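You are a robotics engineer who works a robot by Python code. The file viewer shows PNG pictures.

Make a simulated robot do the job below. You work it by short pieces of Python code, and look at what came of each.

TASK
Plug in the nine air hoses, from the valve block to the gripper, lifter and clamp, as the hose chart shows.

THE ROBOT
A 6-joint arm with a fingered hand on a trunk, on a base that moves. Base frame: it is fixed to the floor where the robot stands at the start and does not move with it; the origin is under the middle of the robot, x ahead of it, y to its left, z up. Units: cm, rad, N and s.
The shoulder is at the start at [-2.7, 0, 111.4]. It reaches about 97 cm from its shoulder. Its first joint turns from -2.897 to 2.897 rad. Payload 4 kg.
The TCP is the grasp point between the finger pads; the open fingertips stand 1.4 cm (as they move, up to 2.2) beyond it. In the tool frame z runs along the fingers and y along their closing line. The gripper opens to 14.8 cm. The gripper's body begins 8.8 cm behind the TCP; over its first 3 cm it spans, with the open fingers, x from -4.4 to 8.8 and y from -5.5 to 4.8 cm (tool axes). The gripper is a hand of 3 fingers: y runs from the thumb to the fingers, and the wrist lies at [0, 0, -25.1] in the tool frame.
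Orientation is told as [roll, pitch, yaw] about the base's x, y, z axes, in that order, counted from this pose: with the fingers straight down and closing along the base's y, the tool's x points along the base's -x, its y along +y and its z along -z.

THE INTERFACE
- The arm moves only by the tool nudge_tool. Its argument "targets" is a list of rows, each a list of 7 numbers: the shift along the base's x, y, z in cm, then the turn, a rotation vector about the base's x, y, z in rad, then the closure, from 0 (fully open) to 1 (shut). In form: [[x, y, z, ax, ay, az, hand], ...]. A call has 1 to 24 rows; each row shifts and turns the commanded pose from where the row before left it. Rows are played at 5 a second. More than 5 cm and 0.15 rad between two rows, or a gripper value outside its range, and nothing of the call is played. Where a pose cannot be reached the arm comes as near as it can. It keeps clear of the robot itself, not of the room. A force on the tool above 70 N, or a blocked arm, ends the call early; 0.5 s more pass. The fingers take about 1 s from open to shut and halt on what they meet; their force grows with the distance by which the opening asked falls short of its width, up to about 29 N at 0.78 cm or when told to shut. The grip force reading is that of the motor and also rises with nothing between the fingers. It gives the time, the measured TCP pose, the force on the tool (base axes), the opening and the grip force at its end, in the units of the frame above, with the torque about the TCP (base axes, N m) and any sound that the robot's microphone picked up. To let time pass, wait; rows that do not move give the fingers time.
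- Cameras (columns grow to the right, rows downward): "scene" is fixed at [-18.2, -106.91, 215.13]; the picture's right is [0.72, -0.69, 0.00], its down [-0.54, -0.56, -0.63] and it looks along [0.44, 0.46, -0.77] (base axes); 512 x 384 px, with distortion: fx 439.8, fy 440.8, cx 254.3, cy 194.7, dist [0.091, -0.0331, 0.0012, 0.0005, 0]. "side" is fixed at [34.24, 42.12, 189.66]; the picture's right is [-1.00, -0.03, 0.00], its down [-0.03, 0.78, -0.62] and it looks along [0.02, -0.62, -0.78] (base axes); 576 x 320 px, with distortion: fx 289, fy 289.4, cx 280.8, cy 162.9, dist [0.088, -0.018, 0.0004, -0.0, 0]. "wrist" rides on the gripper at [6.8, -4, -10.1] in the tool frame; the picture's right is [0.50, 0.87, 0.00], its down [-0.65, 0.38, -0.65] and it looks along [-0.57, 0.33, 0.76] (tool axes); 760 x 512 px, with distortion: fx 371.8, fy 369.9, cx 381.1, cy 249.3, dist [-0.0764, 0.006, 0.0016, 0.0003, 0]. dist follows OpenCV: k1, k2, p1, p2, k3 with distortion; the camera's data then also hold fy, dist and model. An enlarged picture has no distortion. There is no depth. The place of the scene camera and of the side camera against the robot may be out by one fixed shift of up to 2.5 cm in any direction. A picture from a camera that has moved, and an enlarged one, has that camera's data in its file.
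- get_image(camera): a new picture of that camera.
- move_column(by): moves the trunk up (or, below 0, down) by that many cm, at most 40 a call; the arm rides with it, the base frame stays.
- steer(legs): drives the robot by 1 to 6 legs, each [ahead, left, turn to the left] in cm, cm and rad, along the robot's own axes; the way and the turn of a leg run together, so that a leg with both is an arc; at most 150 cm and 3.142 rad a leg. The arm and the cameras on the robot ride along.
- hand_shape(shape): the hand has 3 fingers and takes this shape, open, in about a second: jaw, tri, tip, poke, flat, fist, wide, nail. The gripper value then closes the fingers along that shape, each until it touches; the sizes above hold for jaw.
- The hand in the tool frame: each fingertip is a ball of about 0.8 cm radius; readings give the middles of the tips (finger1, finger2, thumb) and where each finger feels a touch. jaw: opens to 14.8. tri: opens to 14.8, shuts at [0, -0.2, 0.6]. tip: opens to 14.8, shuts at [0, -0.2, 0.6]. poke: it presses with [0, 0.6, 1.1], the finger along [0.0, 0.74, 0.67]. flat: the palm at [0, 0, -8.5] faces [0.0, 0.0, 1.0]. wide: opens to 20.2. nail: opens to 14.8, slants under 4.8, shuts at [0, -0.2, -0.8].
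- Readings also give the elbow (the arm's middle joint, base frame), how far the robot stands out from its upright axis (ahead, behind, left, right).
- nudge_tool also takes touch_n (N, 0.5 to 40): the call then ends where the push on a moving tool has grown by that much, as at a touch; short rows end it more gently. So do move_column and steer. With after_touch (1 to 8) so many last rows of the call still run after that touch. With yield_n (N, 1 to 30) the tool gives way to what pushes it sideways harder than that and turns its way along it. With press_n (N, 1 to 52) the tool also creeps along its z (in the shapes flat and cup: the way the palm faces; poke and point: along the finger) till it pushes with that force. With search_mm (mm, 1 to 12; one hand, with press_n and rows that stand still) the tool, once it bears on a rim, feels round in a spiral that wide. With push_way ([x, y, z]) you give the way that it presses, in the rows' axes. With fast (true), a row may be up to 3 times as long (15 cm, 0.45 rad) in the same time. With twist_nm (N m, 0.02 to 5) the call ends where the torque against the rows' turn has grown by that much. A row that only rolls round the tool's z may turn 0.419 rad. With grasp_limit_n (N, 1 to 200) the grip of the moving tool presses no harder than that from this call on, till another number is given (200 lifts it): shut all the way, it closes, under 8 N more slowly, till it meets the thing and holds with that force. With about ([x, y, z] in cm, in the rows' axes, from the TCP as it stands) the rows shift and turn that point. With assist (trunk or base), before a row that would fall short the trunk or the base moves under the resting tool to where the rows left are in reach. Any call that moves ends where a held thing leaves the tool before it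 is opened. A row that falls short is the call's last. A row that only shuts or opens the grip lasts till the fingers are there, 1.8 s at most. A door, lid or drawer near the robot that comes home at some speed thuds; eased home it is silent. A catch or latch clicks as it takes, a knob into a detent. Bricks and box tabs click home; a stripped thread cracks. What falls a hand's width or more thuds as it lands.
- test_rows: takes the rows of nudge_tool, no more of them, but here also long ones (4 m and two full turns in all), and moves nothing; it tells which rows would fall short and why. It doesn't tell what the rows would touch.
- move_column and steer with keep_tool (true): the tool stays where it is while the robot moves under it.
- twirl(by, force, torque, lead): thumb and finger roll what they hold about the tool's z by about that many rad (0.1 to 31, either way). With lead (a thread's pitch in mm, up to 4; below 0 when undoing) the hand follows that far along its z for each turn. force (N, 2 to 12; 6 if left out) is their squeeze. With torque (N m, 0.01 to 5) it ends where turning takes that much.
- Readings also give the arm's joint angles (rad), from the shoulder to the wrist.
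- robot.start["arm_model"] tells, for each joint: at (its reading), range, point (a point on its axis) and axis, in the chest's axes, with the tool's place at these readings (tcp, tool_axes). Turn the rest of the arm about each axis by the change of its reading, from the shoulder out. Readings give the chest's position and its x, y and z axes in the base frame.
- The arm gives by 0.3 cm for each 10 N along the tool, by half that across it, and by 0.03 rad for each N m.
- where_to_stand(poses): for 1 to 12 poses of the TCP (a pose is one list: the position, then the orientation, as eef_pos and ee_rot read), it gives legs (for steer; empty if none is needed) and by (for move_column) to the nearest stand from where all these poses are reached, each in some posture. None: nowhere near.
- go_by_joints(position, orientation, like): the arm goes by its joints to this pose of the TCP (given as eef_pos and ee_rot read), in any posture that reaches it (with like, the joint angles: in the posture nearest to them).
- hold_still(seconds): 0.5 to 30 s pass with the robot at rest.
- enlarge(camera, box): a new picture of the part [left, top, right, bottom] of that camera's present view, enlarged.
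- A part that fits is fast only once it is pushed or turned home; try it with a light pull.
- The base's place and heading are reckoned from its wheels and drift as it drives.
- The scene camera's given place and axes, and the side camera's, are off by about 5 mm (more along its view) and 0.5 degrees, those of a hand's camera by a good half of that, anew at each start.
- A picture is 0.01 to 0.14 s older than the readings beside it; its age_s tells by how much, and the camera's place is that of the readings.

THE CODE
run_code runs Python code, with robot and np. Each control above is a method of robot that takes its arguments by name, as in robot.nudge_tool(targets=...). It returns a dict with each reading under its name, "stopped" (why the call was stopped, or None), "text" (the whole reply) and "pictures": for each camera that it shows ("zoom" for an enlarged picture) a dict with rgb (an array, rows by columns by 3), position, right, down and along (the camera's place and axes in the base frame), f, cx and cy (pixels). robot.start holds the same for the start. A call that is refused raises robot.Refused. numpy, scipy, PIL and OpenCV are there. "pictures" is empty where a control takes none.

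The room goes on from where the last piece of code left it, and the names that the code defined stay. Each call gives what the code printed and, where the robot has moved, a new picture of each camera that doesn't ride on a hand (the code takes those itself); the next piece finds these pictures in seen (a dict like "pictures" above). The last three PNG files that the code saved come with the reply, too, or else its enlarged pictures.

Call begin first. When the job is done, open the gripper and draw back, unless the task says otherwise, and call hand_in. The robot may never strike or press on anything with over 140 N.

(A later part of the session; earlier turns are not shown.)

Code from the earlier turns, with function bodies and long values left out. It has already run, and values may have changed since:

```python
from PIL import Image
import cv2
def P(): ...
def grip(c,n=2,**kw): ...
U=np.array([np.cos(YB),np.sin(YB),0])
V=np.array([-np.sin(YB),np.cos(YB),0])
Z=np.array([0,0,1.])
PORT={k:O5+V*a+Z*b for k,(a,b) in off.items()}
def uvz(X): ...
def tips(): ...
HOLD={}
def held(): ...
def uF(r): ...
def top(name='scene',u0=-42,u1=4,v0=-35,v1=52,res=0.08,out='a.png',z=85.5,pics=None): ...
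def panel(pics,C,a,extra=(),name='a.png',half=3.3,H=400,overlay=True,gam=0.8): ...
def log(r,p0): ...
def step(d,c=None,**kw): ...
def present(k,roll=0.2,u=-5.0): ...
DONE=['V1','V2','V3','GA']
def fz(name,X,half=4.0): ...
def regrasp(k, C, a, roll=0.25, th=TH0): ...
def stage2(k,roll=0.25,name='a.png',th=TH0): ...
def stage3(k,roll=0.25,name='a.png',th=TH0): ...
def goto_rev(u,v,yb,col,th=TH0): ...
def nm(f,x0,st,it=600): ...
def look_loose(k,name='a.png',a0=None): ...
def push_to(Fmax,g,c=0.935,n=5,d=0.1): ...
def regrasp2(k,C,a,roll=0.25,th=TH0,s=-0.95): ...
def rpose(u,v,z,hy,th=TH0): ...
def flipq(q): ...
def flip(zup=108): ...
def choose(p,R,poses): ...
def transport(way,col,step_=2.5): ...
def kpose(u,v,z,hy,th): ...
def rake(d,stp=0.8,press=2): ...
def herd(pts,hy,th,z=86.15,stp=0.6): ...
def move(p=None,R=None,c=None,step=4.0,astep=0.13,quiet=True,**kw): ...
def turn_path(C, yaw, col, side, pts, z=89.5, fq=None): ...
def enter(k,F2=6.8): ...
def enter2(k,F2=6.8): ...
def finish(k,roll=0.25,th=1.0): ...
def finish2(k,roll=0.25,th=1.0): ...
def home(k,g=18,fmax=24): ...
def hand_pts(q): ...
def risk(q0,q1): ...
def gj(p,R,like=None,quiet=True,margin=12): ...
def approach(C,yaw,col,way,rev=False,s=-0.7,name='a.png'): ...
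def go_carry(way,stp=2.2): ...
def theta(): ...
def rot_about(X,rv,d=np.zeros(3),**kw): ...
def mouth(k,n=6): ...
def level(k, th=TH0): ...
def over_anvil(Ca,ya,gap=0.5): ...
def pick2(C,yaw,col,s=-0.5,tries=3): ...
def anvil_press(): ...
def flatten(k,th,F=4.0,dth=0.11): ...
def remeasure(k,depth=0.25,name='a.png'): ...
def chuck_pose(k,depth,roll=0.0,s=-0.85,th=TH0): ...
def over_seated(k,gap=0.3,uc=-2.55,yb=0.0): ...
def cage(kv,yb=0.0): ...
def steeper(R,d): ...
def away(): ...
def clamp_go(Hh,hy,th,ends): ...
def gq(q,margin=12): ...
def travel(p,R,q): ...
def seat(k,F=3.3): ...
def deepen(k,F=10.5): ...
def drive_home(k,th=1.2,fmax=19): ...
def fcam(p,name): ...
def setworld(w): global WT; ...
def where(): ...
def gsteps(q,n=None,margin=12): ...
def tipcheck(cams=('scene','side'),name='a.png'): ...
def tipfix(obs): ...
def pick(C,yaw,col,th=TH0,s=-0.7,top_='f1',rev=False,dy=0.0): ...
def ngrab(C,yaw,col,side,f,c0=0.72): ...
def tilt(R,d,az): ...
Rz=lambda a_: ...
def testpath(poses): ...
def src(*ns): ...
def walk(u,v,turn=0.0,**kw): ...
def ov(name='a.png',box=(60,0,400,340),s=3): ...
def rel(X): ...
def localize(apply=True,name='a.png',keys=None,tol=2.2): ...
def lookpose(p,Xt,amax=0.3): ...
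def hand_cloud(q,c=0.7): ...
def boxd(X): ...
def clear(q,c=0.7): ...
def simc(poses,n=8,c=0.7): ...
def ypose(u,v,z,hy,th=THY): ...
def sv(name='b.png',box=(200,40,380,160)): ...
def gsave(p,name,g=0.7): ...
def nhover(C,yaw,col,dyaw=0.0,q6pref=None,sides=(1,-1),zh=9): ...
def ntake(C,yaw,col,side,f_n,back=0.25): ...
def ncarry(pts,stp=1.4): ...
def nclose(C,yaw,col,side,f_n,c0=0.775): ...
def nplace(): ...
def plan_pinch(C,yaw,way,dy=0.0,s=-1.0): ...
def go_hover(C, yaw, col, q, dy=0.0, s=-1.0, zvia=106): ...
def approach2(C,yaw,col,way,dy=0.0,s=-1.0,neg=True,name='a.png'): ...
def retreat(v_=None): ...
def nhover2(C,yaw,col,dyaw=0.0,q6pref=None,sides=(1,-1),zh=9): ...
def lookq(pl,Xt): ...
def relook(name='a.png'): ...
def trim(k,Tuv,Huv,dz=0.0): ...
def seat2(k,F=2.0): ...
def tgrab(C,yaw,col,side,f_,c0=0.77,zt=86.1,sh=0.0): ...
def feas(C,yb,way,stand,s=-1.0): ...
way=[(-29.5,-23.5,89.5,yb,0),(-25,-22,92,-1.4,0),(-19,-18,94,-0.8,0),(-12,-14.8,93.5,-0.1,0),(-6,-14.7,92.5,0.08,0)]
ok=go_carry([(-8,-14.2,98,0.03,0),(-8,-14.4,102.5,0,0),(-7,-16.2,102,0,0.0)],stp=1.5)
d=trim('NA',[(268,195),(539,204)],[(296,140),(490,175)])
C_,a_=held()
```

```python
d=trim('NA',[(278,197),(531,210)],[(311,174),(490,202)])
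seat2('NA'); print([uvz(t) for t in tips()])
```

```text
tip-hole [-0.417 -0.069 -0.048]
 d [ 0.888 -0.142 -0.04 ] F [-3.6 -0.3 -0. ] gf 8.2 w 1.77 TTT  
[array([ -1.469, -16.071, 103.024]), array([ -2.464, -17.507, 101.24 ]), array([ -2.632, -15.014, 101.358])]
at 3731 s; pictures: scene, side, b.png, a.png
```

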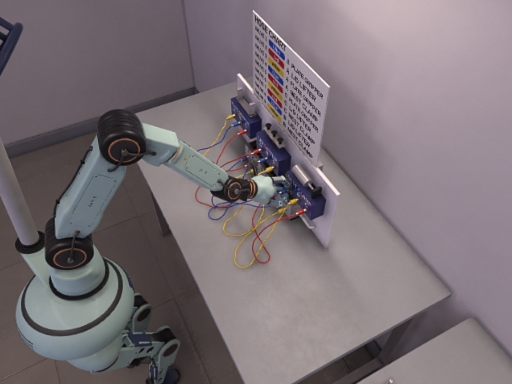

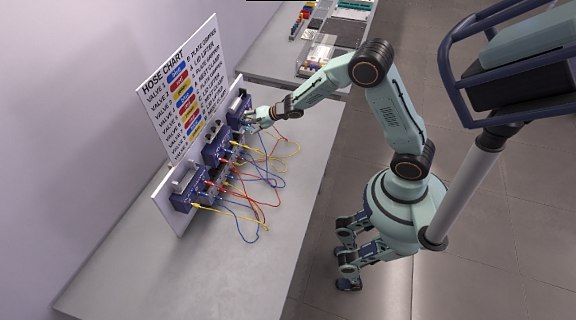

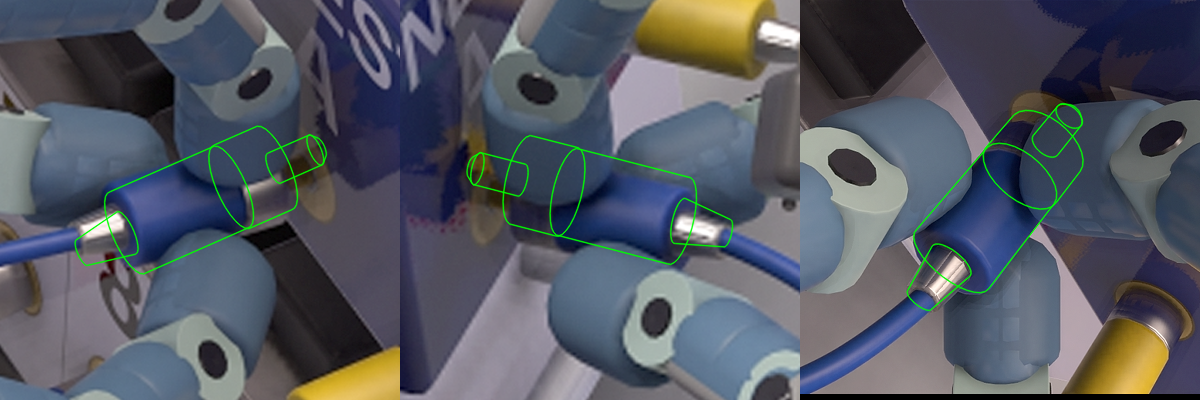

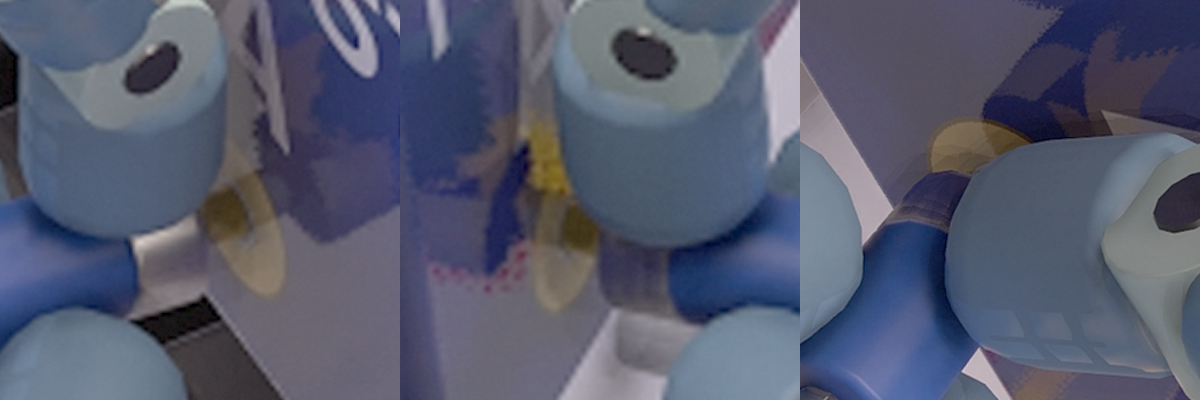

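```python
r=step(-Z*0.15); log(r,HOLD['p0'])
print(drive_home('NA',th=1.2,fmax=18)); print(DONE)
```

```text
d [ 0.893 -0.121 -0.06 ] F [-3.5 -1.   1. ] gf 8.0 w 1.81 TTT  
th 1.07 -22 d [ 0.721 -0.022 -0.28 ] F [-2.  -0.7 -0.3] gf 6.5 w 1.83 TTT  
th 1.18 -23 d [ 0.702 -0.068 -0.29 ] F [-3.   0.  -1.3] gf 8.4 w 1.85 TTT  
 d [ 0.712 -0.066 -0.28 ] F [-2.9 -0.1 -1.6] gf 12.4 w 1.79 TTT  
 d [ 0.728 -0.01  -0.32 ] F [-4.9 -0.1 -0.1] gf 15.9 w 1.8 TTT  
 d [ 0.858 -0.068 -0.16 ] F [-5.9  0.2 -0.2] gf 16.1 w 1.8 TTT  
 d [ 0.951 -0.146 -0.23 ] F [-8.3  0.1 -0.6] gf 15.7 w 1.79 TTT  
 d [ 0.989 -0.094 -0.18 ] F [-10.9   0.   -0.7] gf 15.9 w 1.9 TTT  
 d [ 1.037 -0.081 -0.16 ] F [-12.3  -0.2  -0.8] gf 15.9 w 1.9 TTT  
 d [ 1.241 -0.067 -0.14 ] F [-11.5  -0.   -2.4] gf 15.7 w 1.9 TTT  
 d [ 1.452 -0.083 -0.15 ] F [-11.1  -0.4  -2.2] gf 16.4 w 1.81 TTT  snap
pull test d [ 1.265 -0.154 -0.29 ] F [ 4.8  0.2 -0.1] gf 16.0 w 1.79 TTT  
 d [ 0.126 -0.007  0.18 ] F [ 0.9 -0.7  0.4] gf 0.0 w 2.5   
 d [-2.272 -0.026  4.09 ] F [ 0.6 -1.1  0.4] gf 0.0 w 2.99   
True
['V1', 'V2', 'V3', 'V4', 'V5', 'V6', 'LA', 'GA', 'GB', 'GC', 'V7', 'V8', 'V9', 'LC', 'LB', 'NB', 'NC', 'NA']
at 3751 s; pictures: scene, side, c.png
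```

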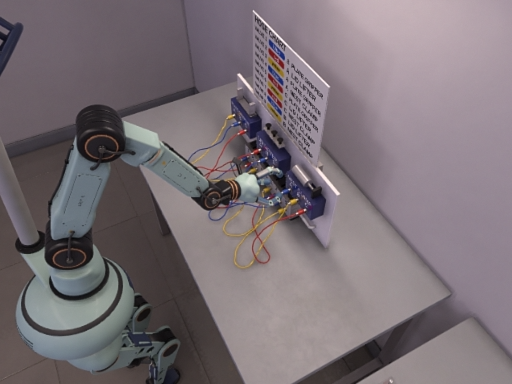

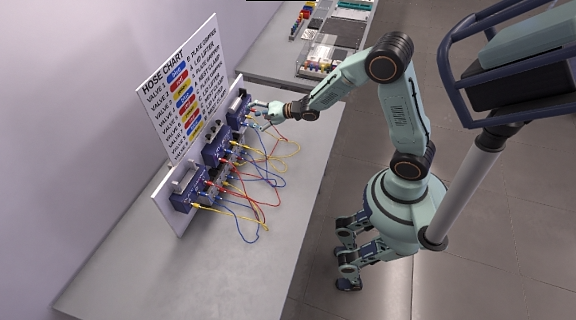

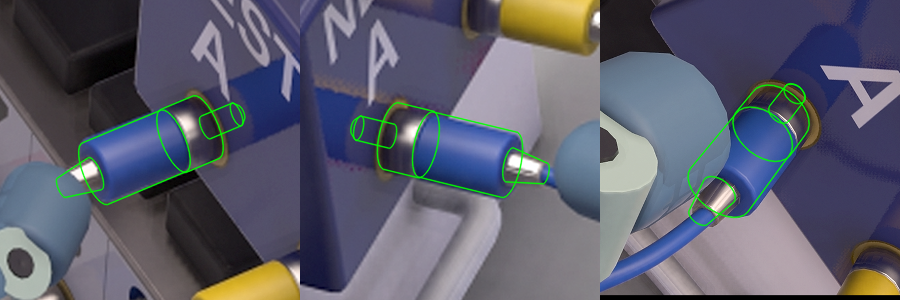

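```python
move(P()+Z*2,step=2); retreat(-28); walk(-78,-12)
top('side',-36,10,-48,34,0.06,'a.png')
rows_=[]
for ks in (['V%d'%i for i in range(1,10)],['GA','GB','GC','LA','LB','LC','NA','NB','NC']):
    for cam_ in ('side','scene'):
        tl=[]
        for k_ in ks:
            Cs=PORT[k_]-U*1.41; panel([fz(cam_,Cs,3.6)],Cs,U,name='t.png',H=200); im_=np.array(Image.open('t.png').convert('RGB')); cv2.putText(im_,k_,(4,20),0,0.7,(255,255,255),2); tl.append(im_)
        rows_.append(np.hstack(tl))
Image.fromarray(np.vstack(rows_)).save('b.png')
pz=robot.enlarge(camera='scene',box=[240,5,340,170])['pictures']['zoom']; im_=Image.fromarray(np.asarray(pz['rgb']).astype(np.uint8)); im_.resize((im_.width*2,im_.height*2),Image.LANCZOS).save('c.png')
import os; os.remove('t.png')
```

```text
None None
robot u -77.7 v -12.1 heading_b 0.269 [38.8, 28.5, 36.0, 34.3]
at 3755 s; pictures: scene, side, a.png, b.png, c.png
```

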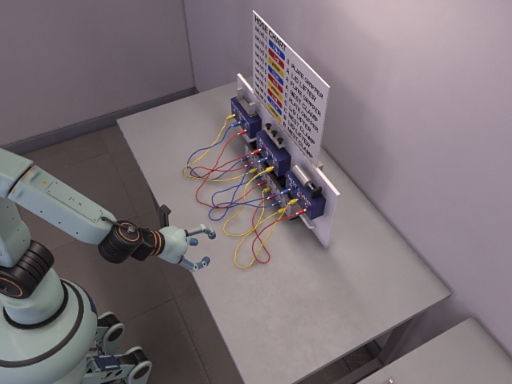

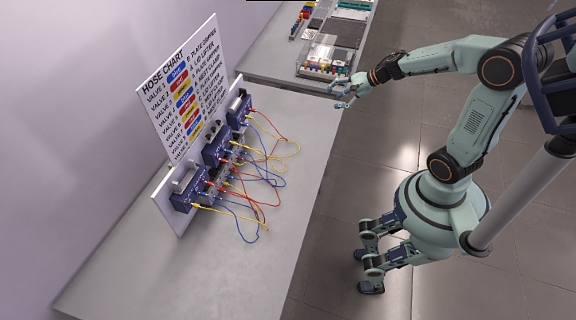

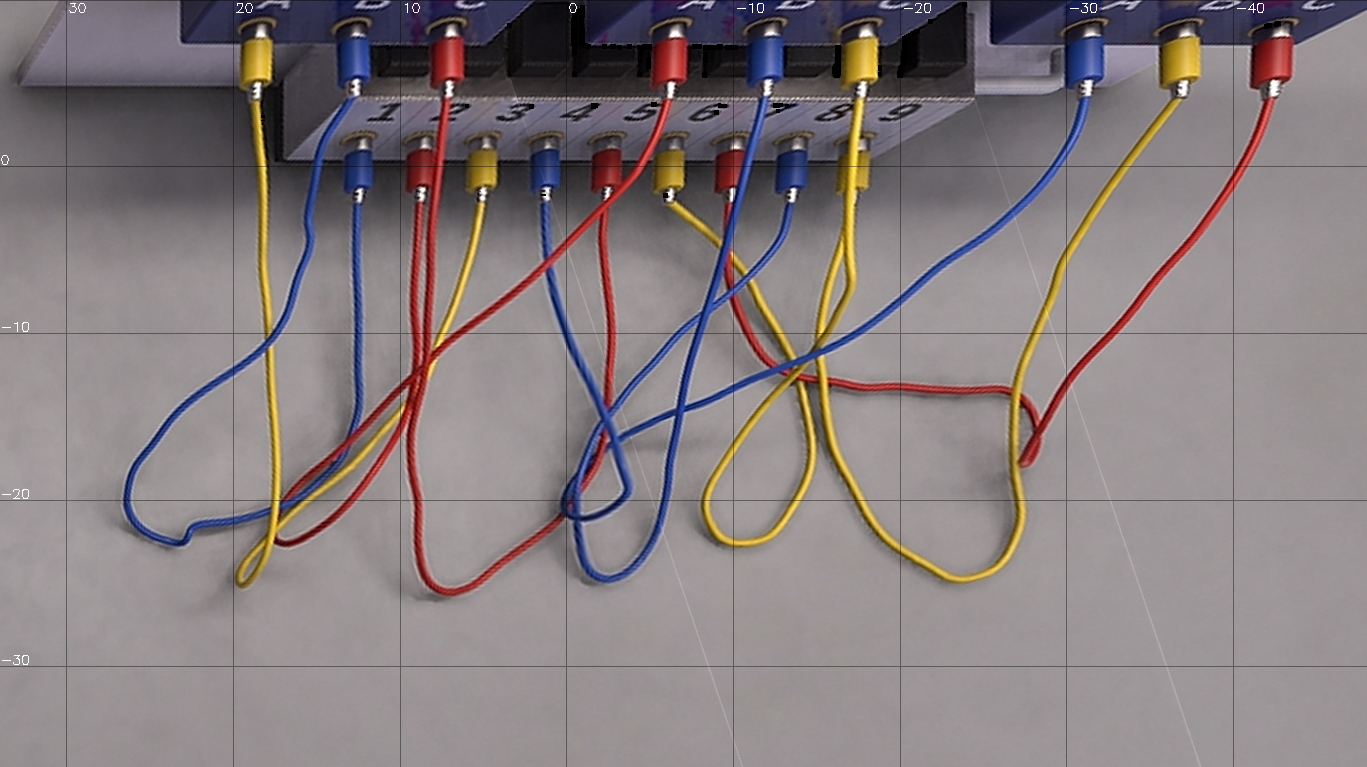

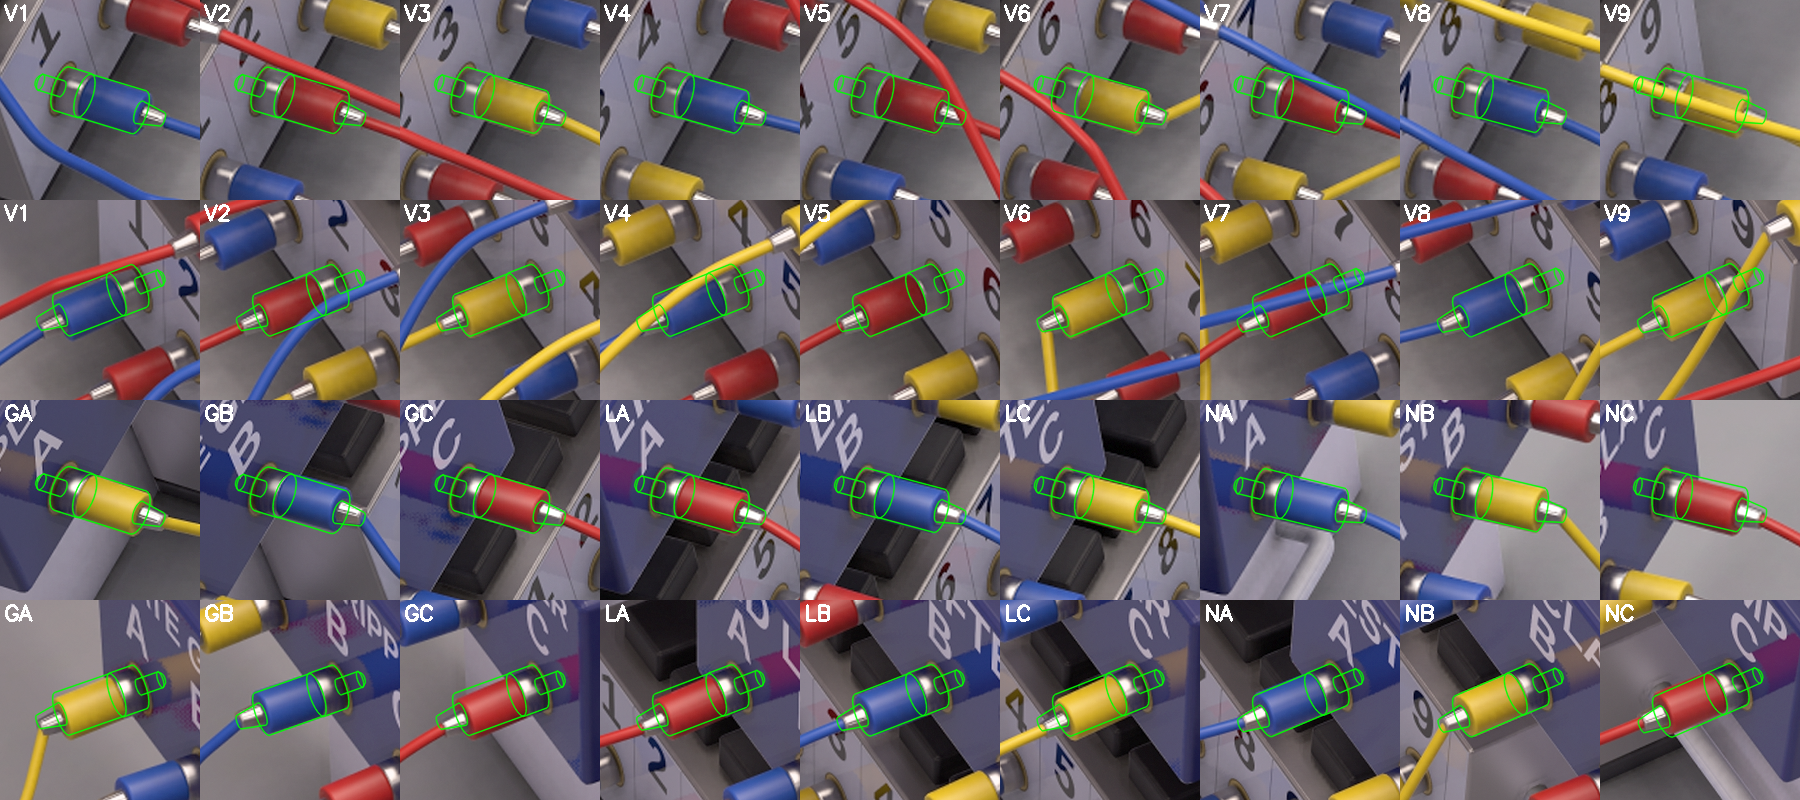

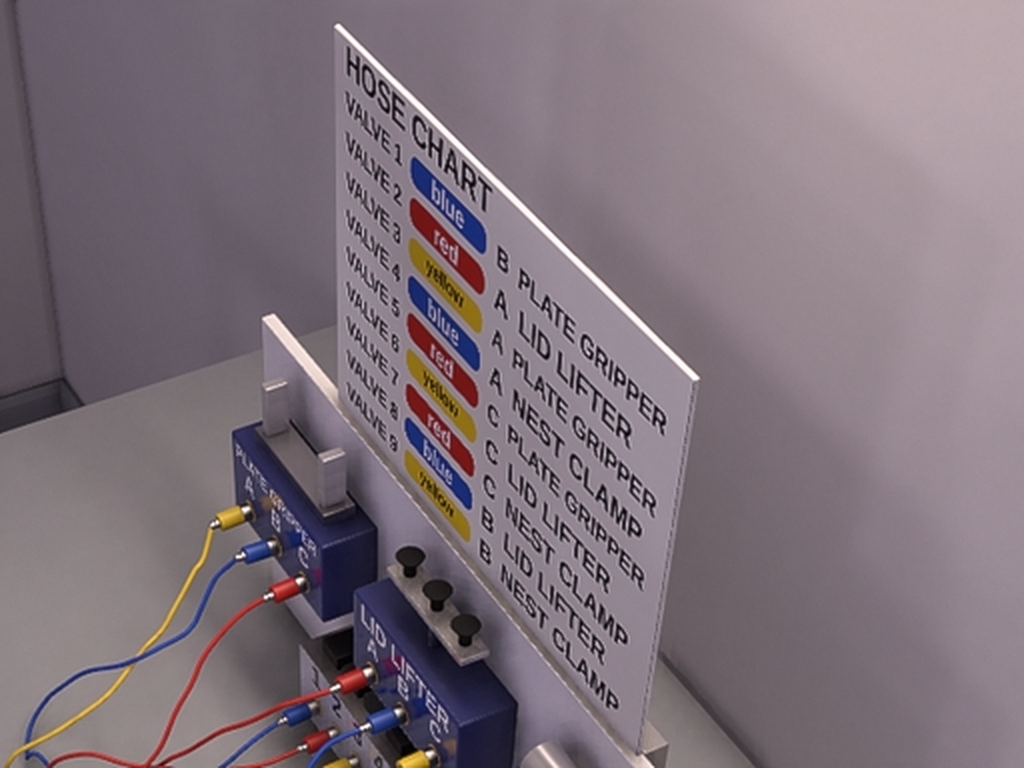

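```python
r=grip(0.0,2); r=robot.hold_still(seconds=5); print(r.get('heard'),r['force'],r['gripper_width'])
pz=robot.enlarge(camera='scene',box=[170,100,330,280])['pictures']['zoom']; im_=Image.fromarray(np.asarray(pz['rgb']).astype(np.uint8)); im_.resize((im_.width*2,im_.height*2),Image.LANCZOS).save('a.png')
pz=robot.enlarge(camera='scene',box=[175,110,275,200])['pictures']['zoom']; im_=Image.fromarray(np.asarray(pz['rgb']).astype(np.uint8)); im_.resize((im_.width*2,im_.height*2),Image.LANCZOS).save('b.png')
pz=robot.enlarge(camera='scene',box=[200,160,300,250])['pictures']['zoom']; im_=Image.fromarray(np.asarray(pz['rgb']).astype(np.uint8)); im_.resize((im_.width*2,im_.height*2),Image.LANCZOS).save('c.png')
```

```text
None [-0.5, 0.9, 0.9] 14.75
at 3762 s; pictures: scene, side, a.png, b.png, c.png
```

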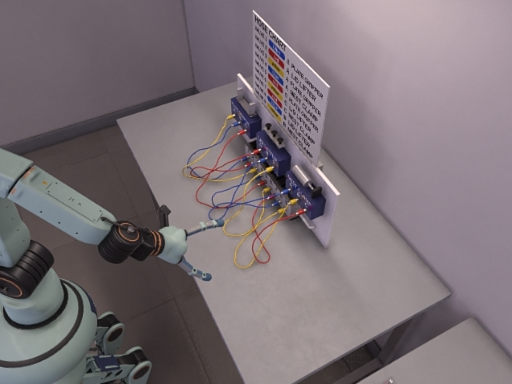

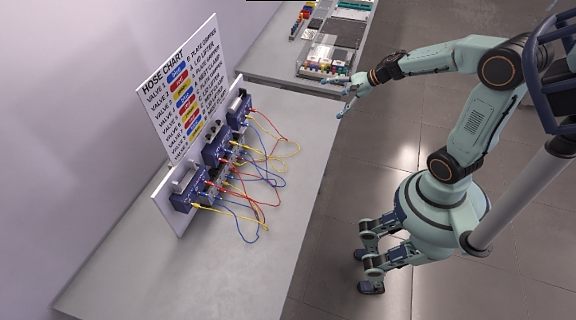

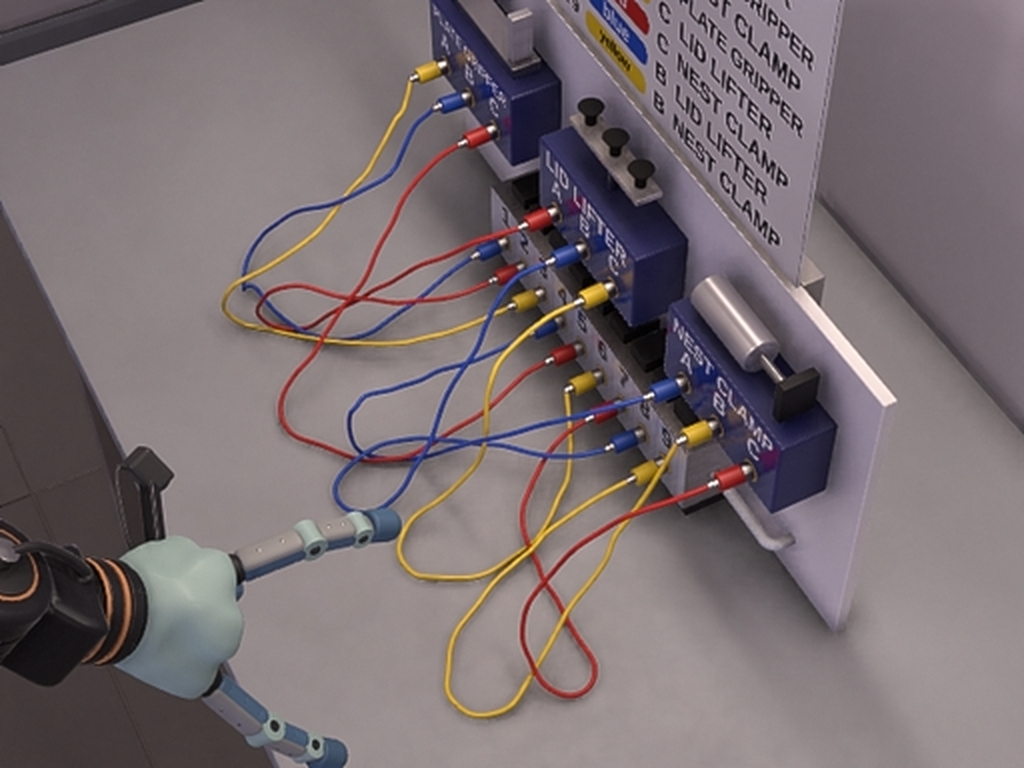

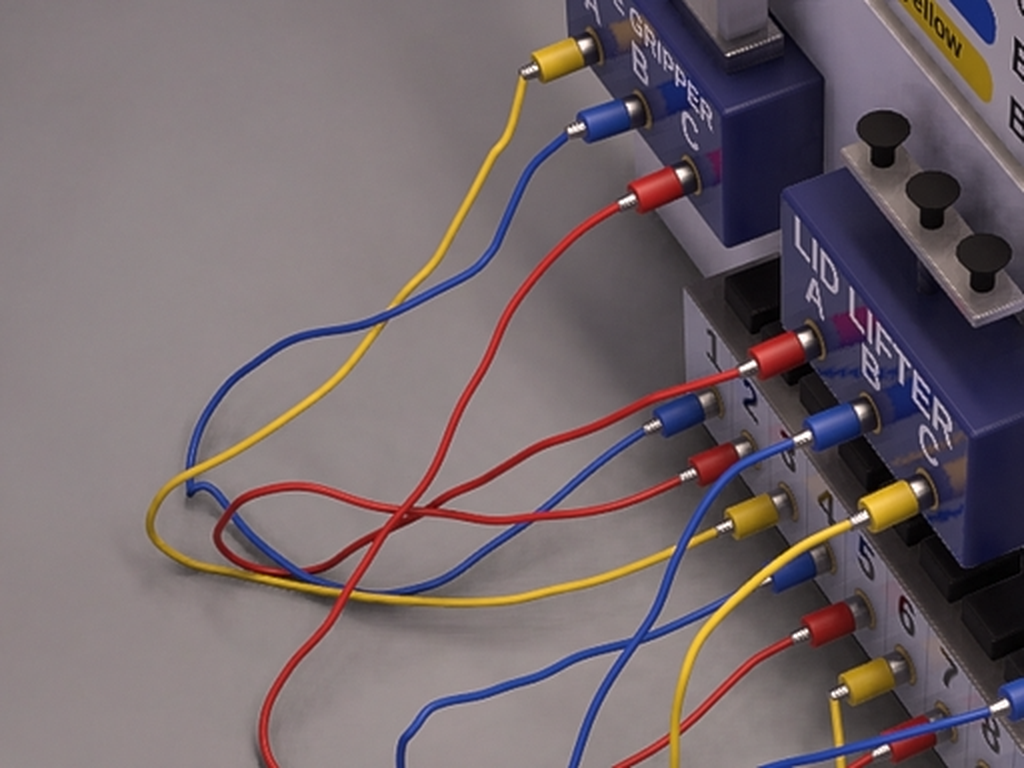

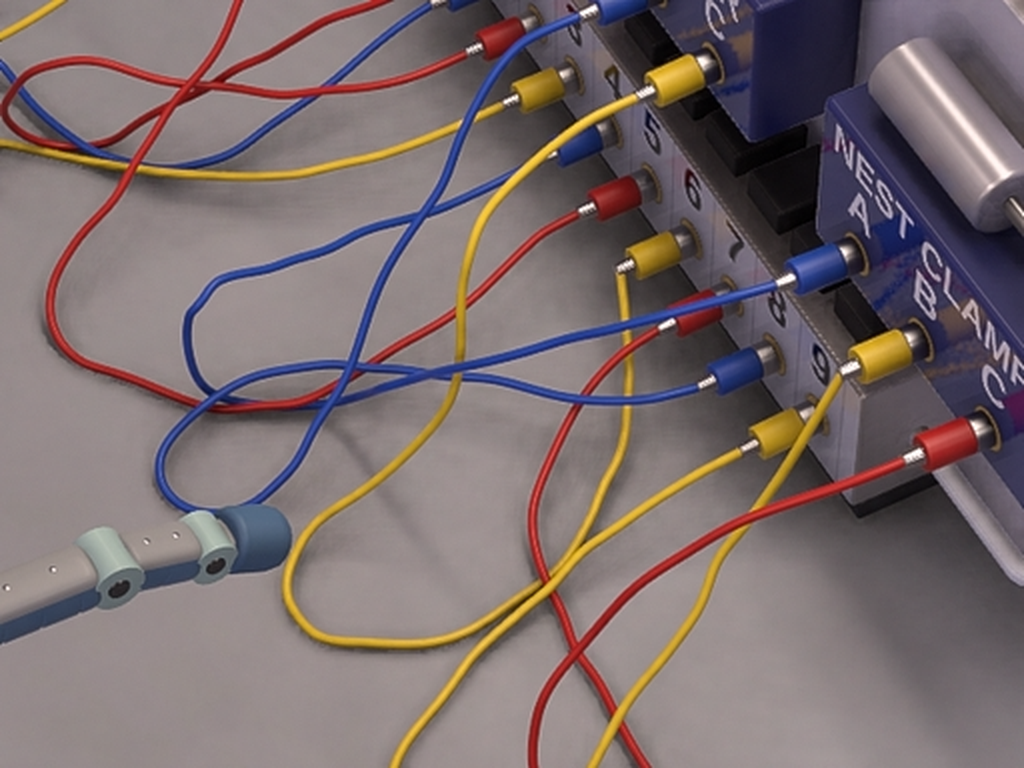

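Request:
hand_in()

```text
Handed in.
```

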